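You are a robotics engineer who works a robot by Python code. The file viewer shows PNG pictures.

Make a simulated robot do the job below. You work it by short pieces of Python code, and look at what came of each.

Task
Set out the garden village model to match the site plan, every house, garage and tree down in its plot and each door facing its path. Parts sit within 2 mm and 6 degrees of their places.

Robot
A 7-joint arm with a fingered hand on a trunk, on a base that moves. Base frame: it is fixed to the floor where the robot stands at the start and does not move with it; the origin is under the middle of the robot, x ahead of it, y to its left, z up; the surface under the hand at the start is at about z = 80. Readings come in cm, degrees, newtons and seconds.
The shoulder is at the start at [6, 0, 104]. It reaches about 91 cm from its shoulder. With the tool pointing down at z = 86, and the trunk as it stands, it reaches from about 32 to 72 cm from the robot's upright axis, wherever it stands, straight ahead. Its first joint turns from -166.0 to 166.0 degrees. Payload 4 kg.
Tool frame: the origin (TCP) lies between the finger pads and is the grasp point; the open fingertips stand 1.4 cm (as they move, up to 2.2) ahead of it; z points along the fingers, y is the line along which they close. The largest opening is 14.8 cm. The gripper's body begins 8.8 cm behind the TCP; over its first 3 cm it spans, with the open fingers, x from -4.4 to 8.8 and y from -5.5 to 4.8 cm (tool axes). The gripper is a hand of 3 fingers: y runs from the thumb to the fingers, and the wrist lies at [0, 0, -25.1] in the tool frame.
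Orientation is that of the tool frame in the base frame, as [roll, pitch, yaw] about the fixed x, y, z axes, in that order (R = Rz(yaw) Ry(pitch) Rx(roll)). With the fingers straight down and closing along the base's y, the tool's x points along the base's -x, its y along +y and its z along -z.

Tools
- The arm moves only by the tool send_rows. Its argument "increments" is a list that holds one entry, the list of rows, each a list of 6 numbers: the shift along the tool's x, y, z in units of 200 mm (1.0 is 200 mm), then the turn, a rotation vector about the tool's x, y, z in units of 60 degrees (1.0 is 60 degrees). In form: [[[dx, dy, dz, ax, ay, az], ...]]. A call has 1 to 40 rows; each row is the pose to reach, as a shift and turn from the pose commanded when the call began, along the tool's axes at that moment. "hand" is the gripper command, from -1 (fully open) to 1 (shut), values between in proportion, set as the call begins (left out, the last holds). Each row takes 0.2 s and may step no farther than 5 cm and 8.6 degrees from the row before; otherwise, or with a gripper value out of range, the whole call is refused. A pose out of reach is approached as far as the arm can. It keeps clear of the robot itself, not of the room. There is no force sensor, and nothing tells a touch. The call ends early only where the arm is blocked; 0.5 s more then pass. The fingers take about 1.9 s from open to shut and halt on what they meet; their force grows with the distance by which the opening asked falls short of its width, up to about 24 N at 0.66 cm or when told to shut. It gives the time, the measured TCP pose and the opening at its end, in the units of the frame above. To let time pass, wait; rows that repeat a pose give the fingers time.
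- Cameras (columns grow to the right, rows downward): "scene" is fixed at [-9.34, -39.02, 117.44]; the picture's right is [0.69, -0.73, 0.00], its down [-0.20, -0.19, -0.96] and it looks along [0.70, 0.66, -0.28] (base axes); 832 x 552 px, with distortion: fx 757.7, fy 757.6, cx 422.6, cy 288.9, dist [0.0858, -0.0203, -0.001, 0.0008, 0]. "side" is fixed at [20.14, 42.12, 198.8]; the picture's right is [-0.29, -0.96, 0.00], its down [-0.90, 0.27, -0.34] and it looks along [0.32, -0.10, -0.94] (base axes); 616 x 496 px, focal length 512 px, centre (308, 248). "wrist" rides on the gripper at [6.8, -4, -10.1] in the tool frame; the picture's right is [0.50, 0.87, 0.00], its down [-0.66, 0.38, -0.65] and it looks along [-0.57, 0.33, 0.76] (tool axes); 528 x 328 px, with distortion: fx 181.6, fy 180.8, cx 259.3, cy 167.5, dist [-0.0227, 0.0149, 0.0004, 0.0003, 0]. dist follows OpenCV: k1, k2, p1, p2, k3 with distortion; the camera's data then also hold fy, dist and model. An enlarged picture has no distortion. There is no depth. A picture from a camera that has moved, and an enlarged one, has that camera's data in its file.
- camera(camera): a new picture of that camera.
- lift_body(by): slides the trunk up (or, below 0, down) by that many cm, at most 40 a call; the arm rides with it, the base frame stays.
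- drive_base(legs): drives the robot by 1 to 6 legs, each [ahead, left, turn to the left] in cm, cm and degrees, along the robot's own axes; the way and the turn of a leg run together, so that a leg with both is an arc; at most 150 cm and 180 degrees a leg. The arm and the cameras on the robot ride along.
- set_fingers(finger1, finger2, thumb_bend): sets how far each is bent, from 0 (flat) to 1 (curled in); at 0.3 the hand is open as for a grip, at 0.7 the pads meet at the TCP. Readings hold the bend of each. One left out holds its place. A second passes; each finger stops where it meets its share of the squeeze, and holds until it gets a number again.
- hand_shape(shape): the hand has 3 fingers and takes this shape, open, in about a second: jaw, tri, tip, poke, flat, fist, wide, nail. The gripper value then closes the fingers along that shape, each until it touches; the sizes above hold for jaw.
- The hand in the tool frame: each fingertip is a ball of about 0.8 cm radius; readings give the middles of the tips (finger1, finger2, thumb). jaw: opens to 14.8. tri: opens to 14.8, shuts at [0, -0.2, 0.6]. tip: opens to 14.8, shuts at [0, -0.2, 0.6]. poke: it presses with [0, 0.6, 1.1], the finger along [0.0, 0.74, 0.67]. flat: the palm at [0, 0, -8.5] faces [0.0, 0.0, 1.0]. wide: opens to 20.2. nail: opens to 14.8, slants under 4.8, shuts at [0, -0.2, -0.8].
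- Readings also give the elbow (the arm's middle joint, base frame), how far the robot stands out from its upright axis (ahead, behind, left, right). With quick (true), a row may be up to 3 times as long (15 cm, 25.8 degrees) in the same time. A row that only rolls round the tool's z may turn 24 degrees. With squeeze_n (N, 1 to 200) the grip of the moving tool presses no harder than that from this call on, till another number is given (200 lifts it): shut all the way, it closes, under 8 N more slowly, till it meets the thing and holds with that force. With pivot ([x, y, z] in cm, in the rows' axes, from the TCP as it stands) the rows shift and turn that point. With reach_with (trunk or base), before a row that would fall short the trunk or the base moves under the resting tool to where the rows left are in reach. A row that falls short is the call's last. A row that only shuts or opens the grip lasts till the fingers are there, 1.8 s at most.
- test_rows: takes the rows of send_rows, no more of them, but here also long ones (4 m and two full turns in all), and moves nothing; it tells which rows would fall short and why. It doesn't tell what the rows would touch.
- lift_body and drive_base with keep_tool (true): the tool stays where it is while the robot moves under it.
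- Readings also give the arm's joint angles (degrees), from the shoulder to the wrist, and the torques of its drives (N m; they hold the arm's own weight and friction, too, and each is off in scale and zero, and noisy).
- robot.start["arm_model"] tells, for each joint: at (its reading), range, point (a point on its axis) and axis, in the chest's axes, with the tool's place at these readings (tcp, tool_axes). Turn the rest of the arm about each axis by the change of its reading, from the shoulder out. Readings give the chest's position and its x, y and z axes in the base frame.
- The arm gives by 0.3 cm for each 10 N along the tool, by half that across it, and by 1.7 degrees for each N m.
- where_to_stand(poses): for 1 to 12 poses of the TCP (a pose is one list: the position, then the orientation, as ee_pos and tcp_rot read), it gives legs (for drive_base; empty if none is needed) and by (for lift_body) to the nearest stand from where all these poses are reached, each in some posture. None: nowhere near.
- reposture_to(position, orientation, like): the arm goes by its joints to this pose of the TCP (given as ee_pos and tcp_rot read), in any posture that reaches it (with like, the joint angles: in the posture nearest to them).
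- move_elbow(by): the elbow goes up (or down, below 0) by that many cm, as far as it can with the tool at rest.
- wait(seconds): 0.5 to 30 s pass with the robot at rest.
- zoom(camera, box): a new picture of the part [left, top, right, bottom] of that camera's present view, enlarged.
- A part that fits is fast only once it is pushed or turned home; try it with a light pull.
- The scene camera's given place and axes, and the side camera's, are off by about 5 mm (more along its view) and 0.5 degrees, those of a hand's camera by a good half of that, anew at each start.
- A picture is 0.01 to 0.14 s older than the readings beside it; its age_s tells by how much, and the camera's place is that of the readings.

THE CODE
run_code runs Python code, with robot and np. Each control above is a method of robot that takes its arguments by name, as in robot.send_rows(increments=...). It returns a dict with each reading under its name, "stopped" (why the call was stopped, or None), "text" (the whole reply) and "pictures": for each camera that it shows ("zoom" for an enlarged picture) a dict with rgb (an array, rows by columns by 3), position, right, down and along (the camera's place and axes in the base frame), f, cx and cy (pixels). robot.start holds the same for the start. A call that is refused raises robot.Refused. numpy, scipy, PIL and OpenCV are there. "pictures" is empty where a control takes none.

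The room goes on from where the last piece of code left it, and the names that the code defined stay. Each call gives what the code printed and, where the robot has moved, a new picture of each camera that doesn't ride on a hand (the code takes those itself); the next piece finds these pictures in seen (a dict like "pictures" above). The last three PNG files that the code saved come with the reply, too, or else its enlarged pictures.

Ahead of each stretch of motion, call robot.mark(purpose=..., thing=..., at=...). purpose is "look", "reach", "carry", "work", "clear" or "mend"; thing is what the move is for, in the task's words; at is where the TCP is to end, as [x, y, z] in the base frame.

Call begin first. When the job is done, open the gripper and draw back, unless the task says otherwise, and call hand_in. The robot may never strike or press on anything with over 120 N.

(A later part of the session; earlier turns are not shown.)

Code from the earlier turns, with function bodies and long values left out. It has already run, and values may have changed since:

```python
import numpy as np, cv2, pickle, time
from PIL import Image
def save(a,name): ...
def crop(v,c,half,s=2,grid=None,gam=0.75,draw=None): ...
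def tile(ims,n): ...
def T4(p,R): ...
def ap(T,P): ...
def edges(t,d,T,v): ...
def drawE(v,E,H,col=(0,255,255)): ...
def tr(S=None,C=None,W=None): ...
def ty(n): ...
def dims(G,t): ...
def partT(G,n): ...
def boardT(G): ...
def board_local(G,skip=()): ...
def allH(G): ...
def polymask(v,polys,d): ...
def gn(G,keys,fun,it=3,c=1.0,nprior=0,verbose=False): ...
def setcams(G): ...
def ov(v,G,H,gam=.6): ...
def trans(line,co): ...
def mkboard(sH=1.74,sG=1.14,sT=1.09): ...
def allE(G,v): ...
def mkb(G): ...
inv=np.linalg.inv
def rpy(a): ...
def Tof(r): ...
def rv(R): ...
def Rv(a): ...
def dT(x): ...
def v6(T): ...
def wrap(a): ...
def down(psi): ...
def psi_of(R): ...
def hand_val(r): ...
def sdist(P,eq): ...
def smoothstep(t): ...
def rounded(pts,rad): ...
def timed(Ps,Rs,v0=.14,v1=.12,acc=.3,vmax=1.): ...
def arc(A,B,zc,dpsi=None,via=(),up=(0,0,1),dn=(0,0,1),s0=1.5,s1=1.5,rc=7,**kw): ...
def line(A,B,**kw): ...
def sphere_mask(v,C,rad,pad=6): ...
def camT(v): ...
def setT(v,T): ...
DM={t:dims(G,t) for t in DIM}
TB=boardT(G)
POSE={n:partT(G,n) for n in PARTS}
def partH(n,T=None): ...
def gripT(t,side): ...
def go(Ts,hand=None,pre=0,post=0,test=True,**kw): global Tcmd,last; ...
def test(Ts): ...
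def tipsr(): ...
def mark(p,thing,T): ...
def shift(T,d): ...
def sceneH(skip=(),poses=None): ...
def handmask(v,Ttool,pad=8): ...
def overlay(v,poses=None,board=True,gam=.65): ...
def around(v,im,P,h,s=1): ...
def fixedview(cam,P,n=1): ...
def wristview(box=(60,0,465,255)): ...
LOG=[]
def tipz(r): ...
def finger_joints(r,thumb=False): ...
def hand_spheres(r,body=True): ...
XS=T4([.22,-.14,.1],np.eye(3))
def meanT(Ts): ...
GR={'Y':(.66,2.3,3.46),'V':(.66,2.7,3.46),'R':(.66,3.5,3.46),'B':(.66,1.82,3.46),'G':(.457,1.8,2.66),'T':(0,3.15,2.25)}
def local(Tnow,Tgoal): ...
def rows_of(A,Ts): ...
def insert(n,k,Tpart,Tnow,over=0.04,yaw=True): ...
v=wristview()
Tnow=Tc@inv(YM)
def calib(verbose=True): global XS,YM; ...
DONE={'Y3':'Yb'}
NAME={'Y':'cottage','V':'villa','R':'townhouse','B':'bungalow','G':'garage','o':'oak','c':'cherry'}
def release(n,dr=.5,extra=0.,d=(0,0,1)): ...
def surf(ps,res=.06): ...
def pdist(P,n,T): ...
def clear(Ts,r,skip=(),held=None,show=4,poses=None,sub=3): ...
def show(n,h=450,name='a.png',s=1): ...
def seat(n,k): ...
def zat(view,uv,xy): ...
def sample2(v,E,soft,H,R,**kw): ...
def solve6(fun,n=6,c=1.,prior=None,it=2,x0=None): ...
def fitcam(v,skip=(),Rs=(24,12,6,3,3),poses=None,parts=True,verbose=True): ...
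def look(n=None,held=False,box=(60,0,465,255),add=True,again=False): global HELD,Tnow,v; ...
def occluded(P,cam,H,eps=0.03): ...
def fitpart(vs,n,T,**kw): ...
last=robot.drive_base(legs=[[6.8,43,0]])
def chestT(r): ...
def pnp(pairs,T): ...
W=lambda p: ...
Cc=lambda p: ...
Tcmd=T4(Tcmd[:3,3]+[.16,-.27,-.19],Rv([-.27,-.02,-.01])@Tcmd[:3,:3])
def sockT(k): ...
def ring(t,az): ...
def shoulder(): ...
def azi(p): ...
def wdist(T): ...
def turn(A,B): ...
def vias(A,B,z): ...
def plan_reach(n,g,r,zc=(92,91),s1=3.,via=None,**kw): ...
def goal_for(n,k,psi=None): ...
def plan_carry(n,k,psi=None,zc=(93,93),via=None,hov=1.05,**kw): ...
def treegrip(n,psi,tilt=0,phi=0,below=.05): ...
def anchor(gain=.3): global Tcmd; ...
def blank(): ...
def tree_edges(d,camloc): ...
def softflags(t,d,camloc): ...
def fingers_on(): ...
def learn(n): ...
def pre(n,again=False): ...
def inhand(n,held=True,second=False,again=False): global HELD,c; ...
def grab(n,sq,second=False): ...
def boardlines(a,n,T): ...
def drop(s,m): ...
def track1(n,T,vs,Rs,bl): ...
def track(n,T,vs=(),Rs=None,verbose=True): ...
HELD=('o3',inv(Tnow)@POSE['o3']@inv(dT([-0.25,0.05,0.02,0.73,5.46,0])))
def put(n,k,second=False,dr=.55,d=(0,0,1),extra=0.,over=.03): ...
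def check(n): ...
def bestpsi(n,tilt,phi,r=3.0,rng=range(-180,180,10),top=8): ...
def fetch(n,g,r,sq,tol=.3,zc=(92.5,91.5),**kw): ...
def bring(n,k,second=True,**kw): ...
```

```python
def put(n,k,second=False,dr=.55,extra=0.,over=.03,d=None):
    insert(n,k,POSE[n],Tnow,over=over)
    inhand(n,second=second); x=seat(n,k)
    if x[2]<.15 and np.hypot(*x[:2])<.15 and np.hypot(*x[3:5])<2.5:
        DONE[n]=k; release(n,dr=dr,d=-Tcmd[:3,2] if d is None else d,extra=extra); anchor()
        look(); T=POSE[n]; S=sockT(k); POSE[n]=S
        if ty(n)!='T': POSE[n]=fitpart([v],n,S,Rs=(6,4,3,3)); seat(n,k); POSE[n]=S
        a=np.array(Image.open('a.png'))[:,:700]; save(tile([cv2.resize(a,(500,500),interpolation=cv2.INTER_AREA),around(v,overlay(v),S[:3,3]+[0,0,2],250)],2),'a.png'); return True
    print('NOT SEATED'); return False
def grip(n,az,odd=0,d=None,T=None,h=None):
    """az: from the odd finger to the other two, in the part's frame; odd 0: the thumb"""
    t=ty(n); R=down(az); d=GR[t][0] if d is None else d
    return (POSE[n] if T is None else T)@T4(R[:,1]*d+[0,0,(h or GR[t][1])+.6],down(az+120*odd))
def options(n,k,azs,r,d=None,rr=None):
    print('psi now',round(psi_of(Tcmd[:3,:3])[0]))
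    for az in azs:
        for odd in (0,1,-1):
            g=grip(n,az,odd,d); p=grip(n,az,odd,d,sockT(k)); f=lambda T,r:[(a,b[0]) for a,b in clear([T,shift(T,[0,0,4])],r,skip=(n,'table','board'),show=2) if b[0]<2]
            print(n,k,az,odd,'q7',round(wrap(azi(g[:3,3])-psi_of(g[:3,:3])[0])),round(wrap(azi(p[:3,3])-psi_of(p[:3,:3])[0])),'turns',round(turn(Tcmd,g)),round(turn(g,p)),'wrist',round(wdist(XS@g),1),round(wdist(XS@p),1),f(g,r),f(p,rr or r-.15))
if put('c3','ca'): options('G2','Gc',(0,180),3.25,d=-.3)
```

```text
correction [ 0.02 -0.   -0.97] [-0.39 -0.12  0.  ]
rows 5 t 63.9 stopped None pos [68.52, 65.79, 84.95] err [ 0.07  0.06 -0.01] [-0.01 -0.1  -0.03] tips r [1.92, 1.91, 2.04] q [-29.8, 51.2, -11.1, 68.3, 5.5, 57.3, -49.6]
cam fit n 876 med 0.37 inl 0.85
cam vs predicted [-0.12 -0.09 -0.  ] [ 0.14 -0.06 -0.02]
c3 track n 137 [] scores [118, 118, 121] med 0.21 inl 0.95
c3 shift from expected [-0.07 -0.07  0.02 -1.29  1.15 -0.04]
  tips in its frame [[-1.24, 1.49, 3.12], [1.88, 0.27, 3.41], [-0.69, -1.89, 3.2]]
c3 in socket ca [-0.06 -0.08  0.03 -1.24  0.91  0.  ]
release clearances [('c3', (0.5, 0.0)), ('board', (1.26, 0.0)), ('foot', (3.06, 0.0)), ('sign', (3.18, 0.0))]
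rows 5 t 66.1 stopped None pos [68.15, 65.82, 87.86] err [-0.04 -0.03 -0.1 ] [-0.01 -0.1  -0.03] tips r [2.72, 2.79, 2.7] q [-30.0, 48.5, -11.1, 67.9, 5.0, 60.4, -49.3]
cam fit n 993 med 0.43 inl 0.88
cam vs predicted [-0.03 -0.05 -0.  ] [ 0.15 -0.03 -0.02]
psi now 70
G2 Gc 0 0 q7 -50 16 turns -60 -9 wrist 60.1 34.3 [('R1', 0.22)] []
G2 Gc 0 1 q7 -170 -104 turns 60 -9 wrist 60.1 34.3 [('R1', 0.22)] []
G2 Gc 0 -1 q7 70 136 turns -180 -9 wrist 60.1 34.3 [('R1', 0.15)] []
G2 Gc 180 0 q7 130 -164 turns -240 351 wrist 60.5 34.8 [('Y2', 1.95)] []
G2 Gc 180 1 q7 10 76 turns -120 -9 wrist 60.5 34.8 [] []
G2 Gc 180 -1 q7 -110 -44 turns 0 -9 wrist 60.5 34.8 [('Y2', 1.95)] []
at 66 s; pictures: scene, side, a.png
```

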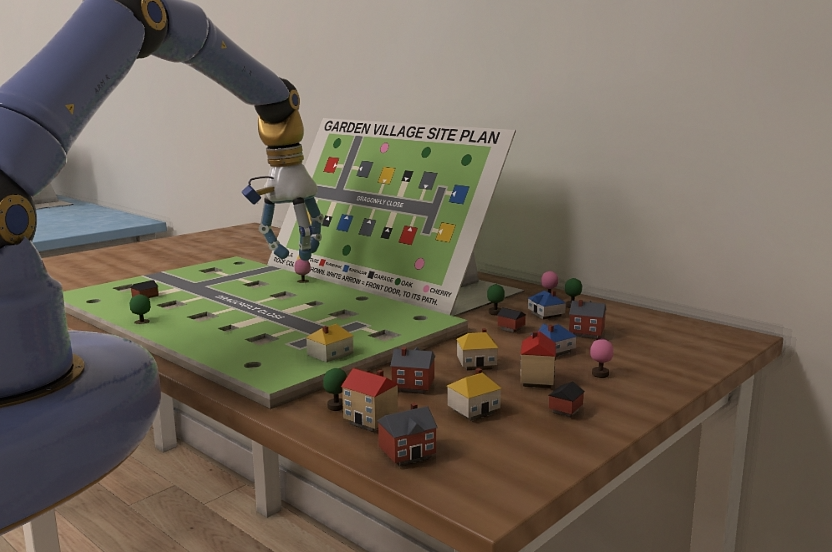

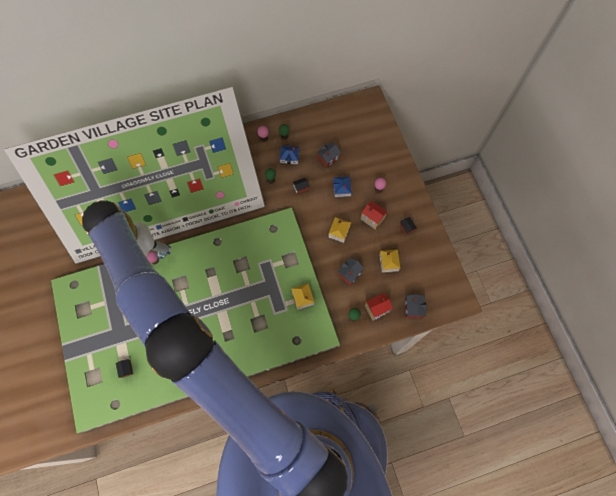

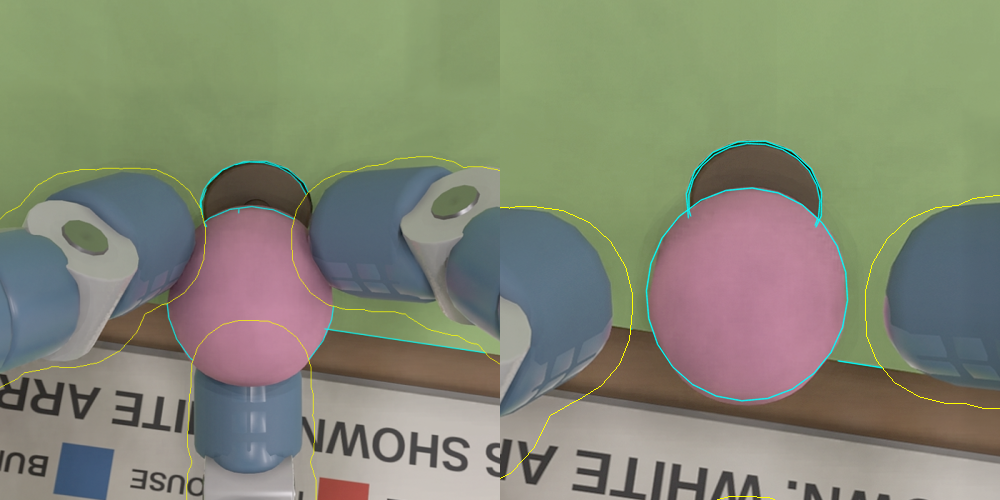

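```python
fetch('G2',grip('G2',180,-1,d=-.3,h=1.85),3.3,6)
bring('G2','Gc',zc=(92.5,92))
```

```text
reach G2 rows 23 turn 0 wrist 60.5 [('G2', (0.5, 22.3)), ('Y2', (1.91, 23.0)), ('c3', (2.09, 0.0)), ('R1', (2.47, 19.3)), ('Y1', (4.12, 23.0)), ('board', (4.19, 0.0))] every row is in reach
rows 23 t 71.3 stopped None pos [59.14, 4.21, 82.39] err [ 0.01 -0.05 -0.01] [-0.27  0.09  0.22] tips r [3.33, 3.28, 3.29] q [33.2, 57.3, -13.8, 61.2, 12.8, 62.6, -116.4]
cam fit n 780 med 0.52 inl 0.69
cam vs predicted [ 0.03  0.01 -0.  ] [ 0.04 -0.08  0.02]
G2 fit n [303] med 0.38 inl 0.64
G2 on the table, shift [-0.    0.01  0.02]
learned 371 edge points
tool against the grip pose [-0.07 -0.02  0.    0.23 -0.07 -0.22]
rows 1 t 72.8 stopped None pos [59.15, 4.21, 82.4] err [ 0.02 -0.03  0.  ] [-0.19  0.06  0.16] tips r [2.38, 1.84, 2.42] q [33.2, 57.3, -13.8, 61.3, 12.8, 62.6, -116.4]
cam fit n 557 med 0.42 inl 0.67
cam vs predicted [0.01 0.02 0.  ] [ 0.05 -0.11 -0.01]
G2 track n 357 [] scores [313, 313, 312] med 0.2 inl 0.95
G2 shift from expected [-0.04 -0.02  0.04 -0.21 -0.78 -0.12]
  tips in its frame [[-0.82, 2.0, 1.87], [2.26, -0.05, 1.76], [-0.83, -2.1, 1.77]]
carry G2 Gc rows 21 turn -8 wrist 35.5 [('R1', (2.44, 0.0)), ('Y2', (2.51, 1.0)), ('Y2*', (3.52, 0.0)), ('Y3*', (3.53, 12.0)), ('R1*', (3.55, 3.7)), ('V2*', (3.64, 8.3))] every row is in reach
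  at release [('board', (0.07, 0.0)), ('o3', (5.83, 0.0)), ('Y3', (6.16, 0.0)), ('G3', (8.64, 0.0))]
rows 21 t 77.6 stopped None pos [45.97, 53.11, 84.53] err [ 0.02 -0.08 -0.09] [-0.11 -0.05 -0.18] tips r [0.78, 0.58, 0.72] q [-19.7, 18.6, -3.3, 127.9, 2.0, 34.3, -46.3]
cam fit n 1522 med 0.28 inl 0.91
cam vs predicted [ 0.02 -0.01  0.15] [0.08 0.04 0.25]
G2 track n 136 [] scores [74, 68, 88] med 0.44 inl 0.76
G2 shift from expected [-0.02  0.27  0.22  6.18 -0.96  3.06]
G2 track n 147 [118] scores [119] med 0.93 inl 0.52
  with the scene camera [-0.01 -0.    0.01 -0.12  0.07 -0.01]
  tips in its frame [[0.02, 0.5, 1.54], [1.03, -0.24, 1.49], [0.12, -0.77, 1.75]]
G2 in socket Gc [ 0.01  0.22  1.33  6.03 -0.9   3.12]
at 78 s; pictures: scene, side, a.png
```

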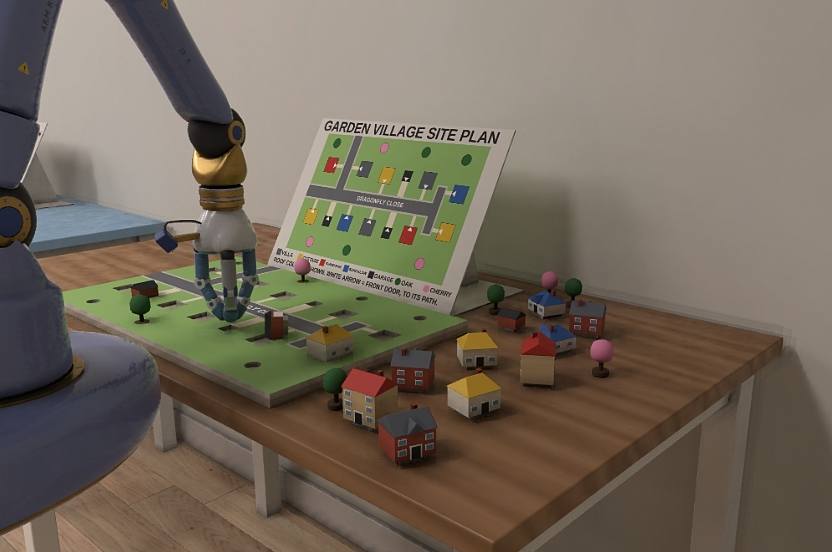

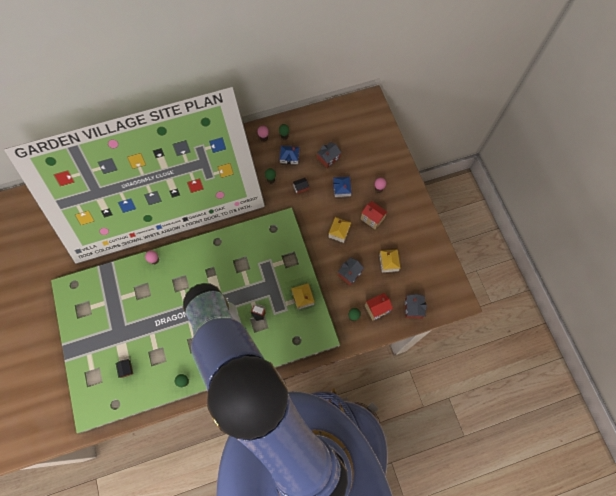

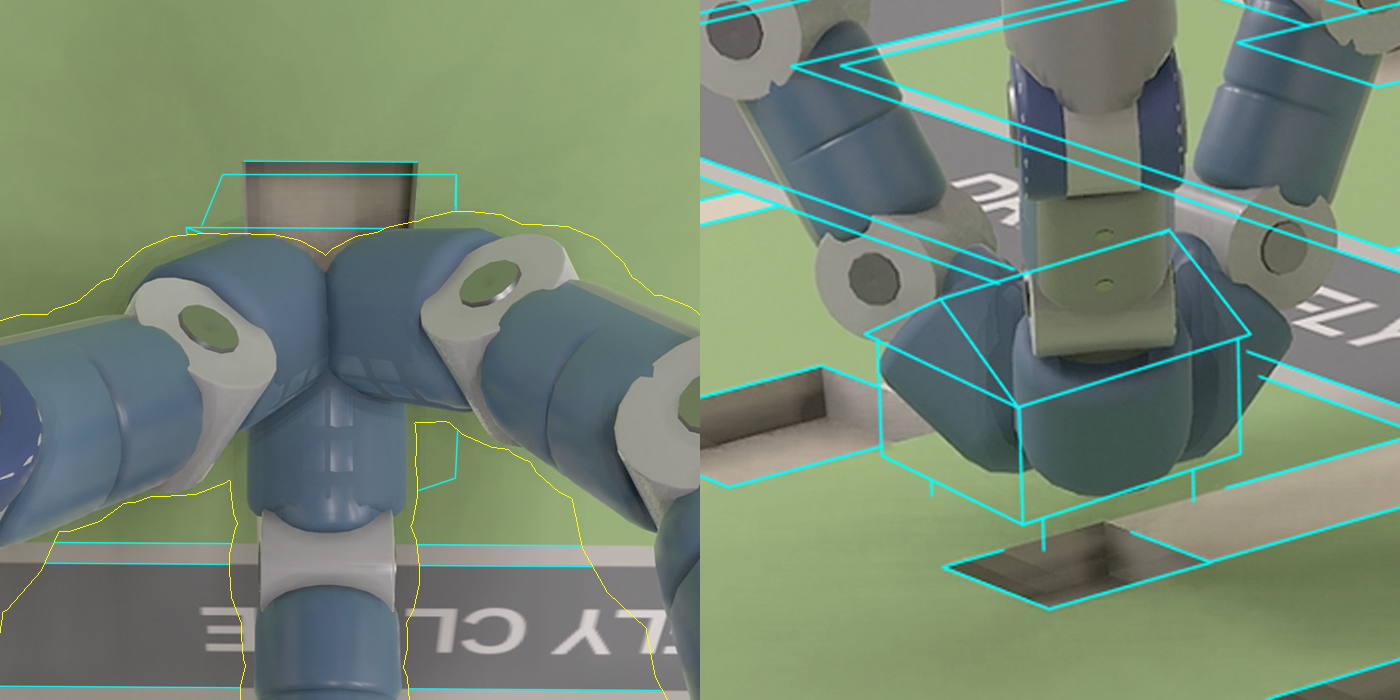

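```python
c=fixedview('scene',[47.5,46,83],1); s=fixedview('side',[47.5,44,83],1)
save(tile([crop(c,(416,275),(220,170),2,50,gam=.6),crop(s,(308,248),(170,170),2,50,gam=.6)],2),'a.png')
print(LOG[-1][1]['fingertips'],LOG[-1][1]['bend'])
```

```text
[[0.72, 0.31, 0.62], [-0.53, 0.24, 0.71], [-0.06, -0.72, 0.54]] [0.7, 0.7, 0.7]
at 78 s; pictures: a.png
```

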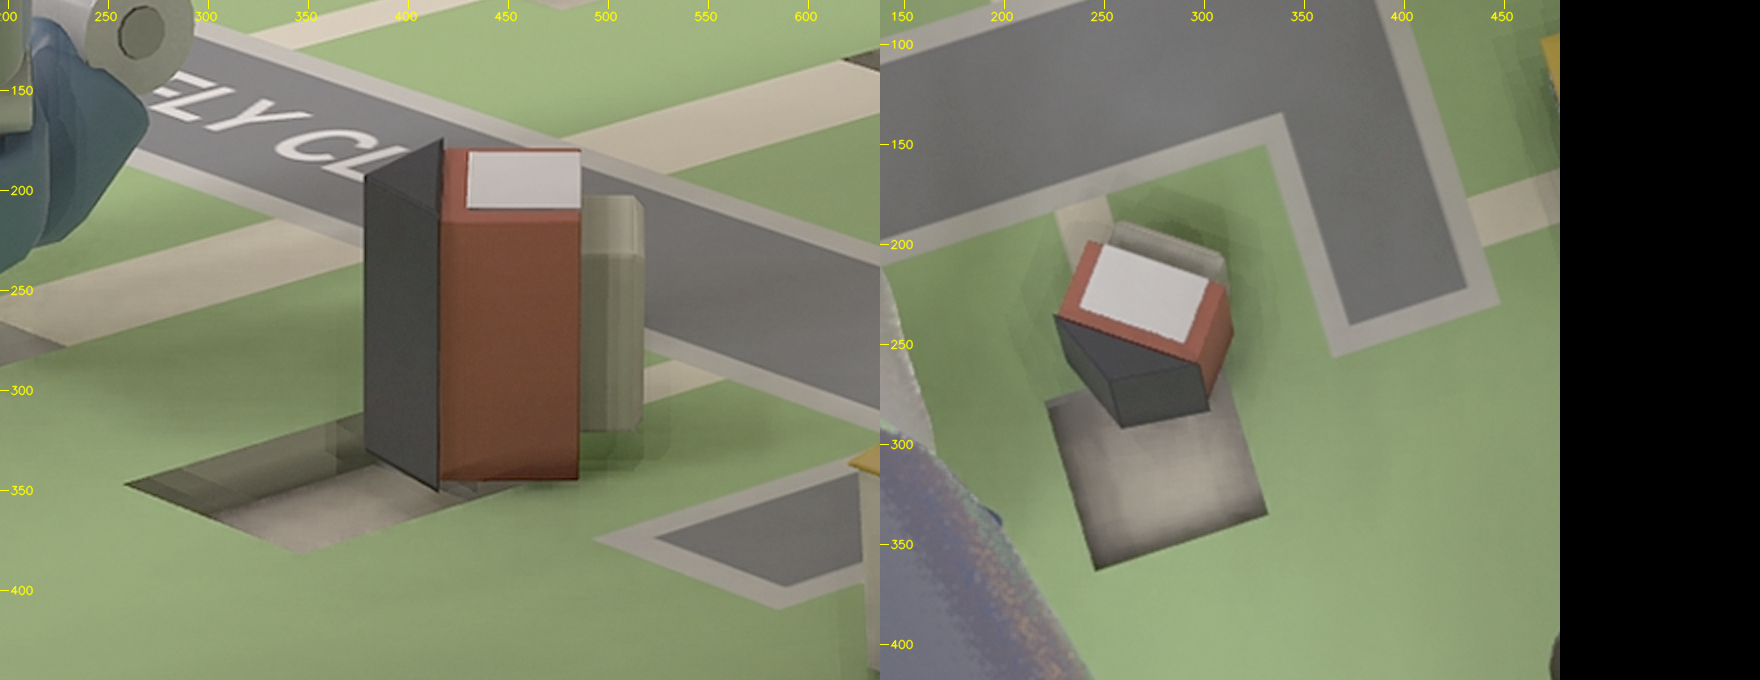

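```python
d=DM['G']; Cc=lambda p:(np.array(p)-.5)/2+[196,105]; Sc=lambda p:(np.array(p)-[880.5,.5])/2+[138,78]
zdir=np.array([np.cos(np.radians(143)),np.sin(np.radians(143)),0]); R=np.stack([[0,0,1.],np.cross(zdir,[0,0,1.]),zdir],1)
T=T4([49.5,44.3,83.3],R); sy=-1 if R[1,1]>0 else 1
pairs=[(c,[d['rl'],0,d['hr']],Cc((364,175))),(c,[-d['rl'],0,d['hr']],Cc((364,449))),(c,[-d['ex'],sy*d['ey'],d['he']],Cc((438,492))),(c,[-d['wx'],sy*d['wy'],.7],Cc((579,480))),(c,[d['wx'],sy*d['wy'],.7],Cc((581,221))),
(s,[d['rl'],0,d['hr']],Sc((1109,379))),(s,[d['ex'],-sy*d['ey'],d['he']],Sc((1053,314))),(s,[d['wx'],-sy*d['wy'],.7],Sc((1089,240))),(s,[d['wx'],sy*d['wy'],.7],Sc((1226,286)))]
T=pnp(pairs,T); T=fitpart([c,s],'G2',T,Rs=(5,4,3,3)); POSE['G2']=T; print(T, 'back wall above the lawn',ap(T,[-1.6,0,.7])[2]-TB[2,3],ap(T,[-1.6,0,2.2])[2]-TB[2,3])
sh=-T[:3,2].copy(); sh[2]=0; sh/=np.linalg.norm(sh); piv=ap(T,[-1.6,0,.7]); piv[2]=TB[2,3]; azs=np.degrees(np.arctan2(sh[1],sh[0])); print('push direction',azs,'pivot',piv)
def rolled(th):
    t=np.radians(th); a,b=(-1.6,.7) if th<=35.5 else (-1.1,0); s0=0 if th<=35.5 else .86
    X=np.sin(t)*sh+np.cos(t)*np.array([0,0,1.]); Z=-np.cos(t)*sh+np.sin(t)*np.array([0,0,1.])
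    return T4(piv+s0*sh-a*X-b*Z,np.stack([X,np.cross(Z,X),Z],1))
Rh=down(azs+120)
def hp(th): return T4(ap(rolled(th),[1.0,0,3.75])-.36*sh+[0,0,.6],Rh)
A0=shift(hp(0),-sh*1.0)
push=[shift(hp(0),-sh*a) for a in (.6,.25,0)]+[hp(th) for th in np.arange(5,68,5)]
Ts=line(Tcmd,XS@A0,v1=.15)+[XS@q for q in push]
print(len(Ts),clear([inv(XS)@q for q in Ts[:-len(push)]],.75,skip=('table',)),test(Ts).split('\n')[0])
for th in (0,20,35,55,65):
    P2=dict(POSE); P2['G2']=rolled(th); print(th,hp(th)[:3,3],clear([hp(th)],.75,skip=('table',),poses=P2,show=3))
print('ends at',rolled(90)[:3,3])
save(tile([around(c,overlay(c),T[:3,3],150,2),around(s,overlay(s),T[:3,3],100,3)],2),'a.png')
```

```text
pnp residual [-0.2  1.1 -0.8 -0.5  0.7  0.1 -0.5  0.3 -0.  -0.8  0.2  1.2 -0.2 -1.3  0.2 -0.7  0.1 -0.6]
G2 fit n [185, 82] med 0.34 inl 0.89
[[ 0.05  0.59 -0.81 49.34]
 [-0.03  0.81  0.59 44.37]
 [ 1.   -0.    0.06 83.25]
 [ 0.    0.    0.    1.  ]] back wall above the lawn -0.025972165674971848 0.06453667246346129
push direction -36.07601836461264 pivot [48.69 44.83 81.72]
24 [('G2', (0.78, 7.0)), ('board', (1.14, 0.0)), ('Y3', (5.05, 7.0)), ('o3', (7.7, 0.0))] every row is in reach
0 [45.93 46.84 84.92] [('G2', (-0.23, 0.0)), ('board', (1.53, 0.0)), ('Y3', (4.69, 0.0))]
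20 [46.8 46.2 85.8] [('G2', (-0.2, 0.0)), ('board', (2.42, 0.0)), ('Y3', (4.57, 0.0))]
35 [47.59 45.63 86.2 ] [('G2', (-0.21, 0.0)), ('board', (2.81, 0.0)), ('Y3', (4.65, 0.0))]
55 [48.75 44.79 86.59] [('G2', (-0.21, 0.0)), ('board', (3.21, 0.0)), ('Y3', (4.53, 0.0))]
65 [49.35 44.35 86.6 ] [('G2', (-0.2, 0.0)), ('board', (3.22, 0.0)), ('Y3', (4.09, 0.0))]
ends at [50.27 43.67 81.72]
at 78 s; pictures: scene, side, a.png
```

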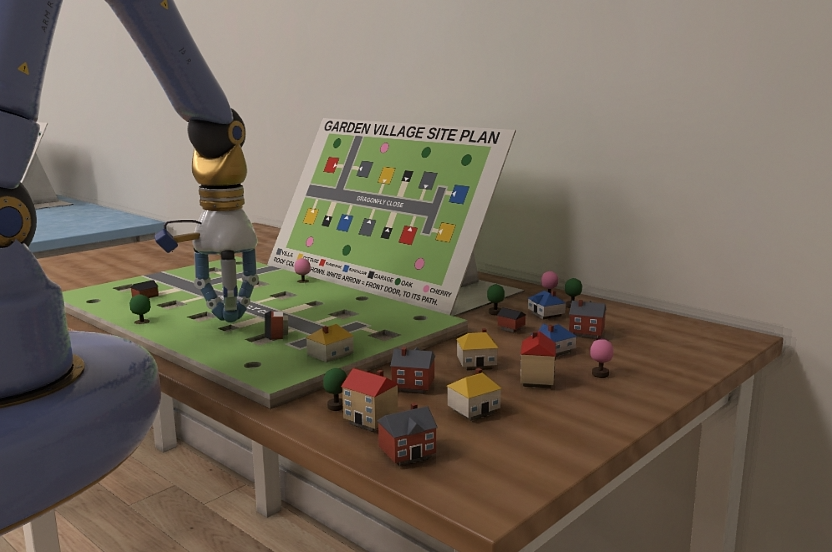

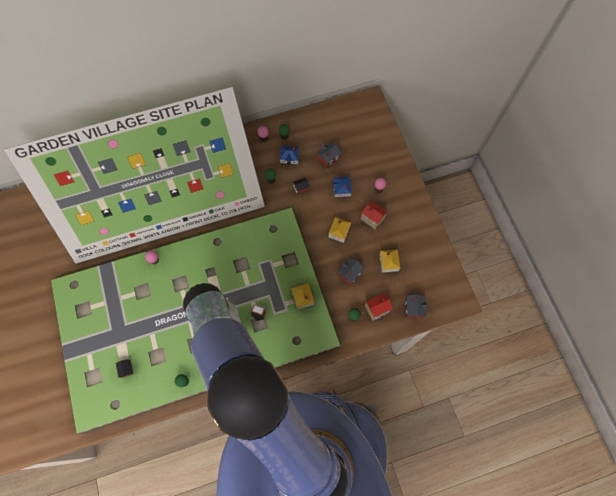

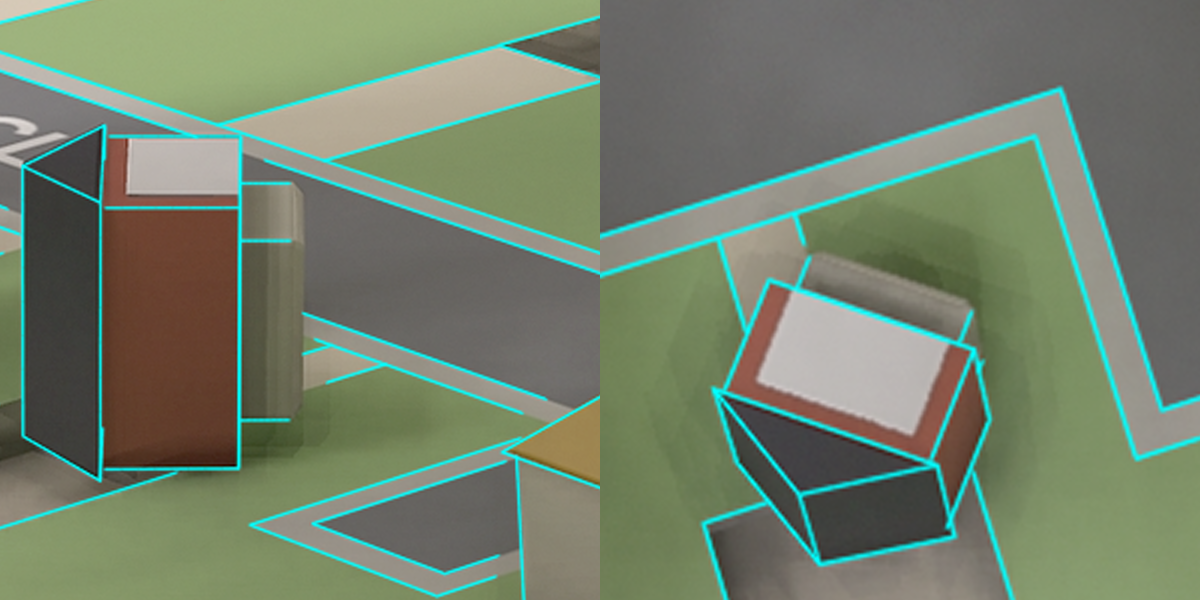

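```python
e=Ts[-1]; Ts2=Ts+[shift(e,sh*.15+[0,0,.4]),shift(e,sh*.2+[0,0,1.1]),shift(e,sh*.2+[0,0,1.7])]
mark('mend','garage',Ts2[-1]); go(Ts2); anchor()
c=fixedview('scene',[50,44,83],1); s=fixedview('side',[50,44,83],1); POSE['G2']=rolled(90); look()
save(tile([crop(c,(416,275),(220,170),1.5,50,gam=.6),around(v,overlay(v),POSE['G2'][:3,3]+[0,0,2],255)],2),'a.png')
```

```text
rows 27 t 83.3 stopped None pos [49.86, 44.17, 88.63] err [0.12 0.04 0.24] [-0.01 -0.21 -0.18] tips r [0.78, 0.58, 0.72] q [-2.5, 15.7, -1.0, 122.5, 0.2, 41.5, -82.2]
cam fit n 2296 med 0.37 inl 0.79
cam vs predicted [-0.08 -0.03 -0.06] [-0.04  0.01 -0.02]
at 83 s; pictures: scene, side, a.png
```

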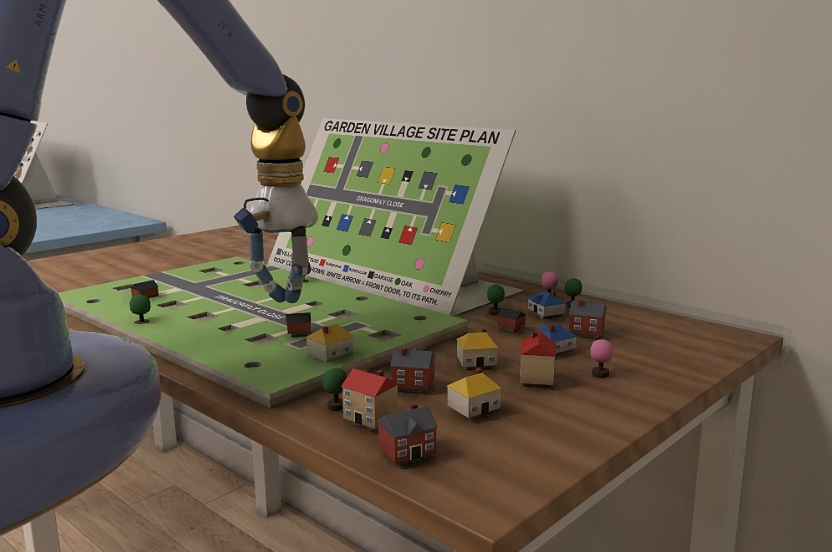

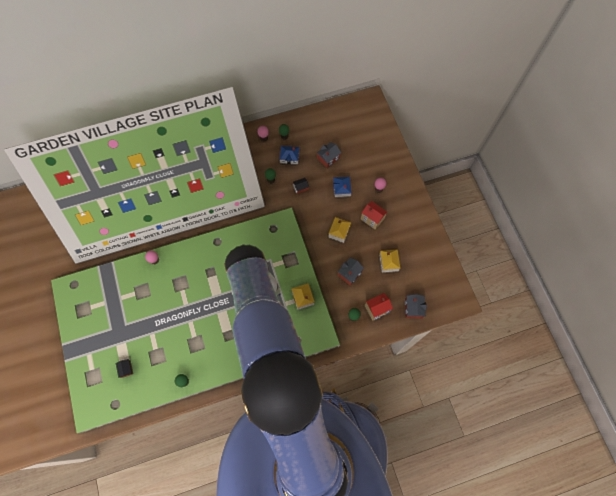

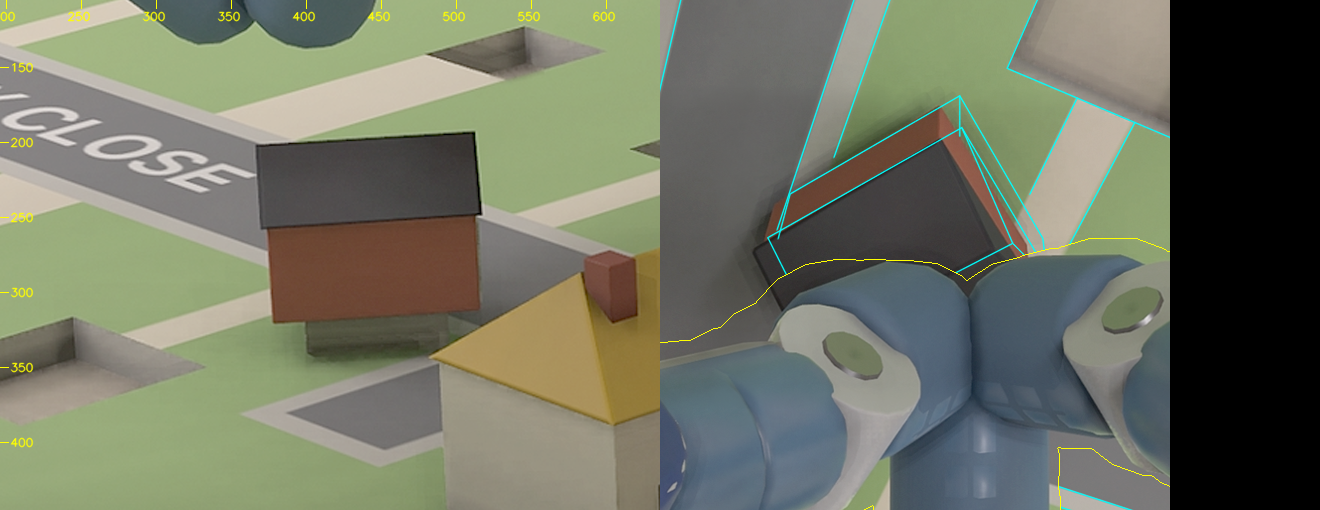

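```python
T=fitpart([v,c],'G2',shift(rolled(90),sh*.3),Rs=(12,8,5,3,3),planar=True); print(v6(inv(rolled(90))@T)); POSE['G2']=T
RC={'G':1.72,'T':1.5,'Y':2.7,'V':2.7,'R':2.7,'B':2.7}
def grab(n,sq,second=False):
    go([Tcmd],hand=hand_val(RC[ty(n)]),squeeze_n=sq); inhand(n,held=False,second=second)
g=grip('G2',180,-1,d=-.62,h=1.8); B=XS@g
Ts=arc(Tcmd,B,(0,B[2,3]+3.6),dpsi=turn(Tcmd,B),s1=2.4,rc=1.5)
print(len(Ts),turn(Tcmd,B),clear([inv(XS)@q for q in Ts],3.3,skip=('table',)),test(Ts).split('\n')[0],[round(q[2,3]-B[2,3],1) for q in Ts])
mark('mend','garage',B); go(Ts,hand=hand_val(3.3)); anchor()
rel=inv(POSE['G2'])@g; pre('G2'); e=v6(inv(POSE['G2']@rel)@Tnow); print('tool against the grip pose',e); assert np.linalg.norm(e[:3])<.3
grab('G2',10,second=True)
```

```text
G2 fit n [176, 152] med 0.48 inl 0.76
[0.31 0.   0.   0.   0.   1.03]
15 -58.91671172011307 [('G2', (0.51, 13.3)), ('board', (0.75, 14.0)), ('Y3', (2.5, 13.3)), ('V2', (9.38, 14.0))] every row is in reach [np.float64(4.2), np.float64(4.2), np.float64(4.1), np.float64(4.0), np.float64(3.9), np.float64(3.8), np.float64(3.7), np.float64(3.6), np.float64(3.4), np.float64(3.3), np.float64(3.1), np.float64(2.9), np.float64(1.9), np.float64(0.7), np.float64(0.0)]
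rows 15 t 86.8 stopped None pos [51.21, 43.16, 84.28] err [-0.04  0.12  0.08] [ 0.15  0.16 -0.01] tips r [3.32, 3.28, 3.3] q [-11.0, 23.8, -13.1, 120.9, 9.1, 36.5, -33.2]
cam fit n 1797 med 0.47 inl 0.81
cam vs predicted [ 0.03 -0.14 -0.01] [0.03 0.06 0.01]
G2 fit n [293] med 0.53 inl 0.72
G2 on the table, shift [ 0.01 -0.01 -0.06]
learned 360 edge points
tool against the grip pose [ 0.01 -0.03 -0.06  0.13  0.26 -0.06]
rows 1 t 88.0 stopped None pos [51.21, 43.17, 84.26] err [-0.03  0.09  0.03] [ 0.15  0.02 -0.01] tips r [2.28, 1.69, 2.19] q [-11.0, 23.8, -13.1, 120.9, 9.1, 36.4, -33.2]
cam fit n 1658 med 0.43 inl 0.87
cam vs predicted [ 0.04 -0.15 -0.01] [0.01 0.11 0.03]
G2 track n 347 [] scores [178, 200, 312] med 0.16 inl 0.96
G2 shift from expected [ 0.13  0.02  0.11  0.21 -1.28 -1.26]
G2 track n 351 [128] scores [381] med 0.3 inl 0.92
  with the scene camera [-0.01 -0.01  0.02 -0.13  0.02 -0.04]
  tips in its frame [[-0.58, 1.98, 1.89], [2.21, -0.1, 1.81], [-0.51, -1.96, 1.74]]
at 88 s; pictures: scene, side, a.png
```

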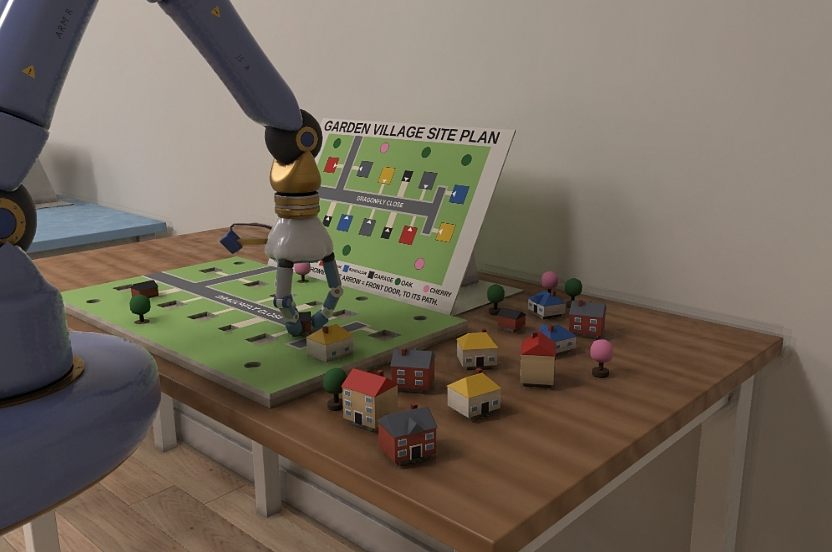

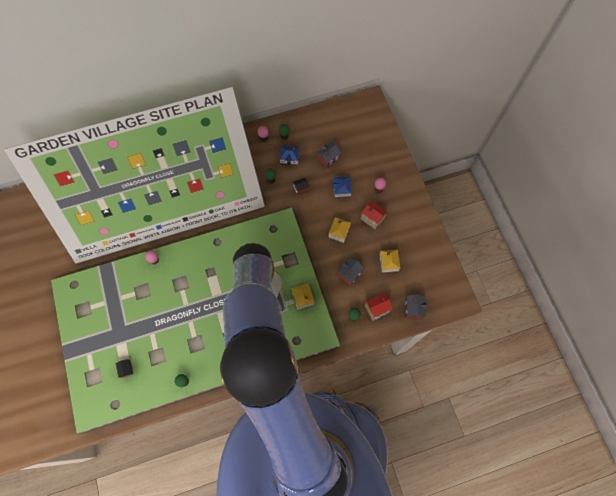

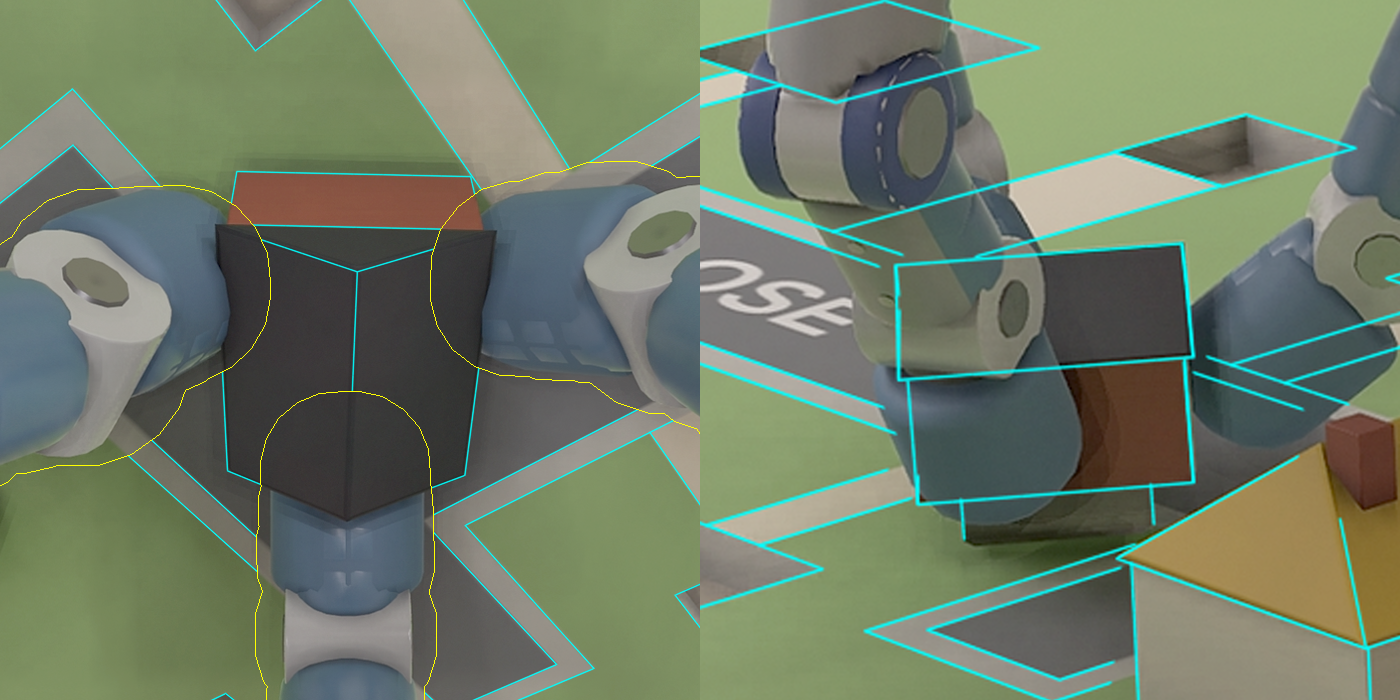

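```python
z=Tcmd[2,3]+1.4
bring('G2','Gc',zc=(z,z),s0=.6,s1=.3,rc=3)
```

```text
carry G2 Gc rows 12 turn 38 wrist 35.8 [('Y3', (2.48, 1.0)), ('Y3*', (3.53, 2.7)), ('o3', (6.54, 12.0)), ('o3*', (9.87, 12.0)), ('G3*', (9.92, 12.0)), ('G3', (9.96, 12.0))] every row is in reach
  at release [('board', (-0.1, 0.0)), ('o3', (5.91, 0.0)), ('Y3', (6.05, 0.0)), ('G3', (8.56, 0.0))]
rows 12 t 90.9 stopped None pos [46.01, 53.34, 84.47] err [-0.04  0.14 -0.02] [ 0.06 -0.06  0.07] tips r [2.29, 1.61, 2.23] q [-18.4, 19.2, -2.1, 127.4, 2.0, 34.9, -47.7]
cam fit n 1405 med 0.26 inl 0.94
cam vs predicted [-0.01 -0.13  0.06] [0.07 0.1  0.01]
G2 track n 346 [] scores [105, 283, 283] med 0.29 inl 0.95
G2 shift from expected [-0.05 -0.06 -0.03  0.07 -0.66  1.97]
G2 track n 350 [172] scores [426] med 0.3 inl 0.94
  with the scene camera [-0.01 -0.    0.02 -0.01  0.09 -0.02]
  tips in its frame [[-0.6, 1.97, 1.72], [2.21, 0.02, 1.8], [-0.54, -1.9, 1.83]]
G2 in socket Gc [-0.13 -0.02  1.08  0.19 -0.54  2.03]
at 91 s; pictures: scene, side, a.png
```

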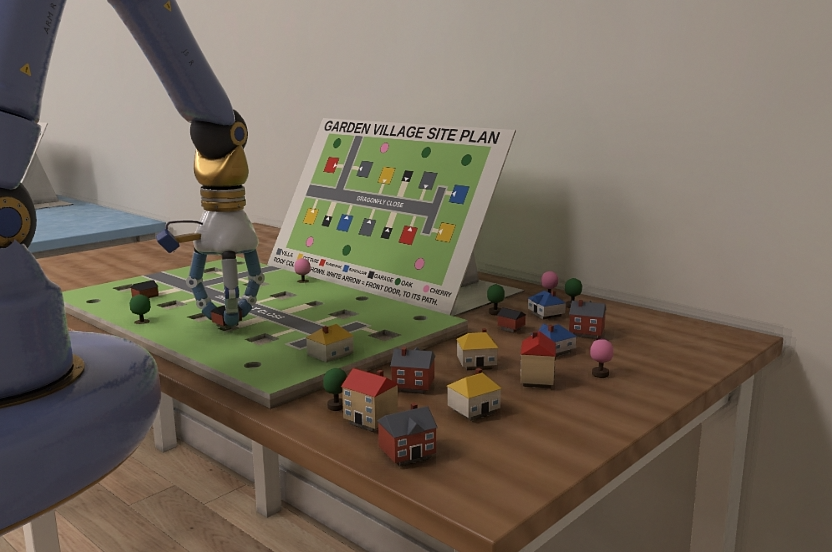

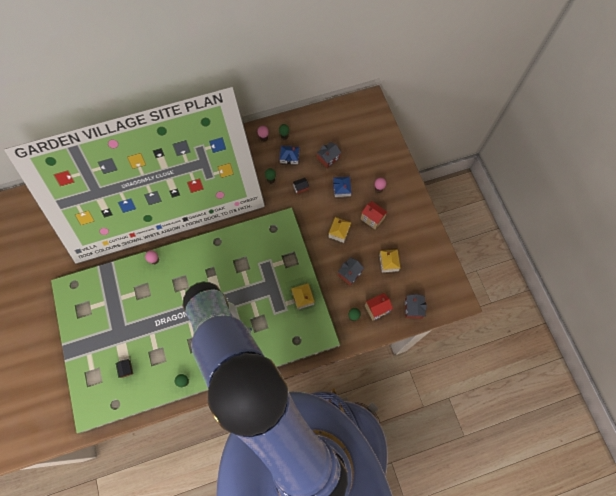

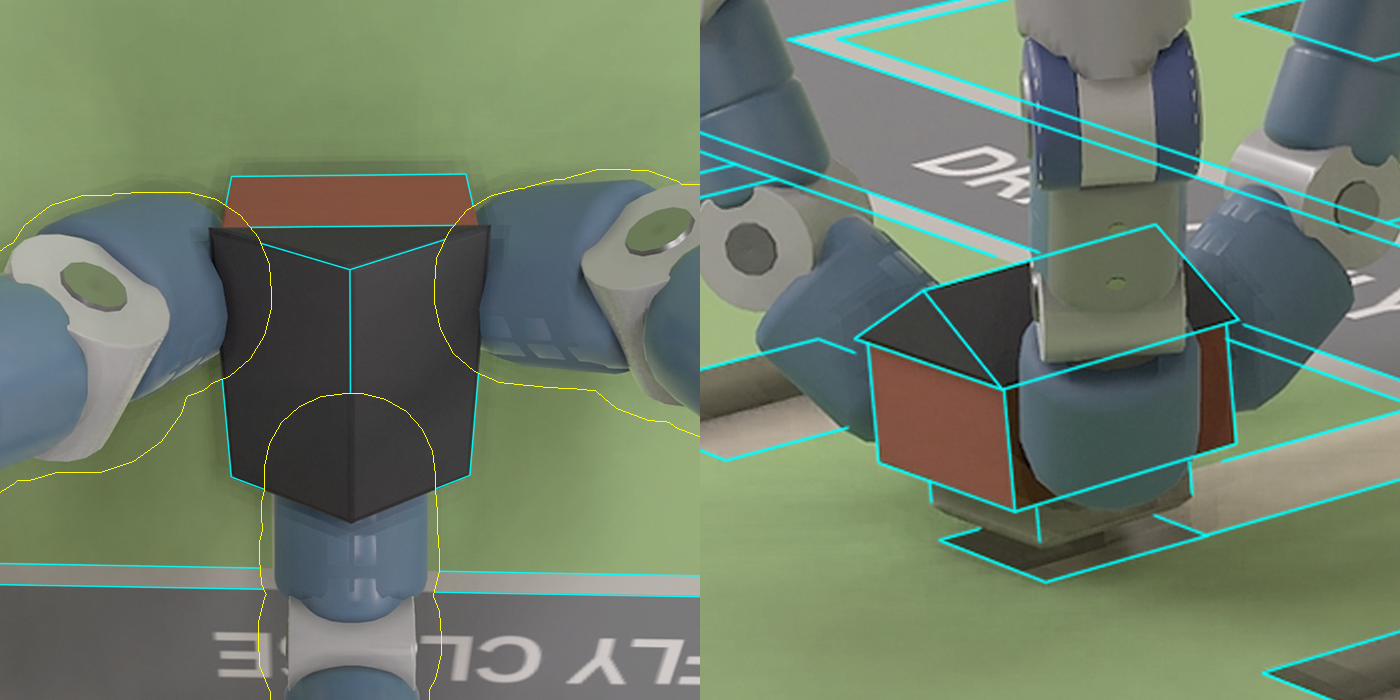

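```python
if put('G2','Gc',dr=.6,extra=.3):
    calib(); options('V3','Vc',(0,180),4.1); options('R1','Rb',(0,),4.1); options('Y2','Yc',(0,),4.1)
```

```text
correction [ 0.15  0.01 -1.11] [-0.21  0.54 -2.03]
rows 6 t 92.3 stopped None pos [46.22, 53.22, 83.56] err [ 0.03 -0.03  0.19] [-0.05 -0.07  0.09] tips r [2.29, 1.63, 2.23] q [-18.6, 21.2, -2.5, 126.9, 2.2, 33.9, -45.9]
cam fit n 1287 med 0.27 inl 0.96
cam vs predicted [-0.01 -0.05 -0.11] [ 0.07 -0.03 -0.03]
G2 track n 348 [] scores [291, 291, 291] med 0.25 inl 0.94
G2 shift from expected [-0.01  0.02 -0.03  0.39  0.89  0.08]
  tips in its frame [[-0.61, 1.96, 1.73], [2.22, -0.02, 1.81], [-0.56, -1.91, 1.86]]
G2 in socket Gc [ 0.07 -0.04 -0.01  0.28  0.74  0.08]
release clearances [('board', (-0.2, 0.0)), ('G2', (0.37, 1.0)), ('Y3', (6.06, 0.0)), ('o3', (6.11, 0.0))]
rows 5 t 94.5 stopped None pos [46.33, 53.12, 86.51] err [ 0.03 -0.14  0.14] [-0.06 -0.3  -0.02] tips r [3.31, 3.32, 3.34] q [-18.8, 17.0, -2.6, 125.8, 1.6, 39.0, -45.3]
cam fit n 1663 med 0.23 inl 0.86
cam vs predicted [-0.06  0.1  -0.1 ] [0.08 0.07 0.06]
G2 fit n [267] med 0.45 inl 0.85
G2 in socket Gc [ 0.01 -0.09  0.03 -1.28  0.02 -0.24]
change [ 0.01  0.01  0.02 -0.01  0.   -0.03  0.    0.02 -0.01  0.    0.    0.03] rms [0.05 0.07 0.05 0.07 0.06 0.07]
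psi now 61
V3 Vc 0 0 q7 57 27 turns -170 110 wrist 42.7 38.5 [('R2', 0.63)] [('G2', 1.76)]
V3 Vc 0 1 q7 -63 -93 turns -50 110 wrist 42.7 38.5 [('R2', 0.07)] [('G2', 1.89)]
V3 Vc 0 -1 q7 177 147 turns -290 110 wrist 42.7 38.5 [('R2', 0.07)] [('G2', 1.76)]
V3 Vc 180 0 q7 -122 -152 turns 10 110 wrist 42.0 37.4 [] [('G2', 1.2), ('o3', 1.67)]
V3 Vc 180 1 q7 118 88 turns -230 110 wrist 42.0 37.4 [] [('G2', 1.2), ('o3', 1.93)]
V3 Vc 180 -1 q7 -2 -32 turns -110 110 wrist 42.0 37.4 [] [('G2', 1.47), ('o3', 1.67)]
psi now 61
R1 Rb 0 0 q7 24 3 turns -116 57 wrist 60.6 34.8 [] []
R1 Rb 0 1 q7 -96 -117 turns 4 57 wrist 60.6 34.8 [] []
R1 Rb 0 -1 q7 144 123 turns -236 57 wrist 60.6 34.8 [] []
psi now 61
Y2 Yc 0 0 q7 62 50 turns -163 103 wrist 50.3 53.2 [('V2', 1.98)] [('G3', 1.51)]
Y2 Yc 0 1 q7 -58 -70 turns -43 103 wrist 50.3 53.2 [('V2', 1.4)] [('G3', 1.64)]
Y2 Yc 0 -1 q7 -178 170 turns 77 -257 wrist 50.3 53.2 [('V2', 1.4)] [('G3', 1.51)]
at 95 s; pictures: scene, side, a.png
```

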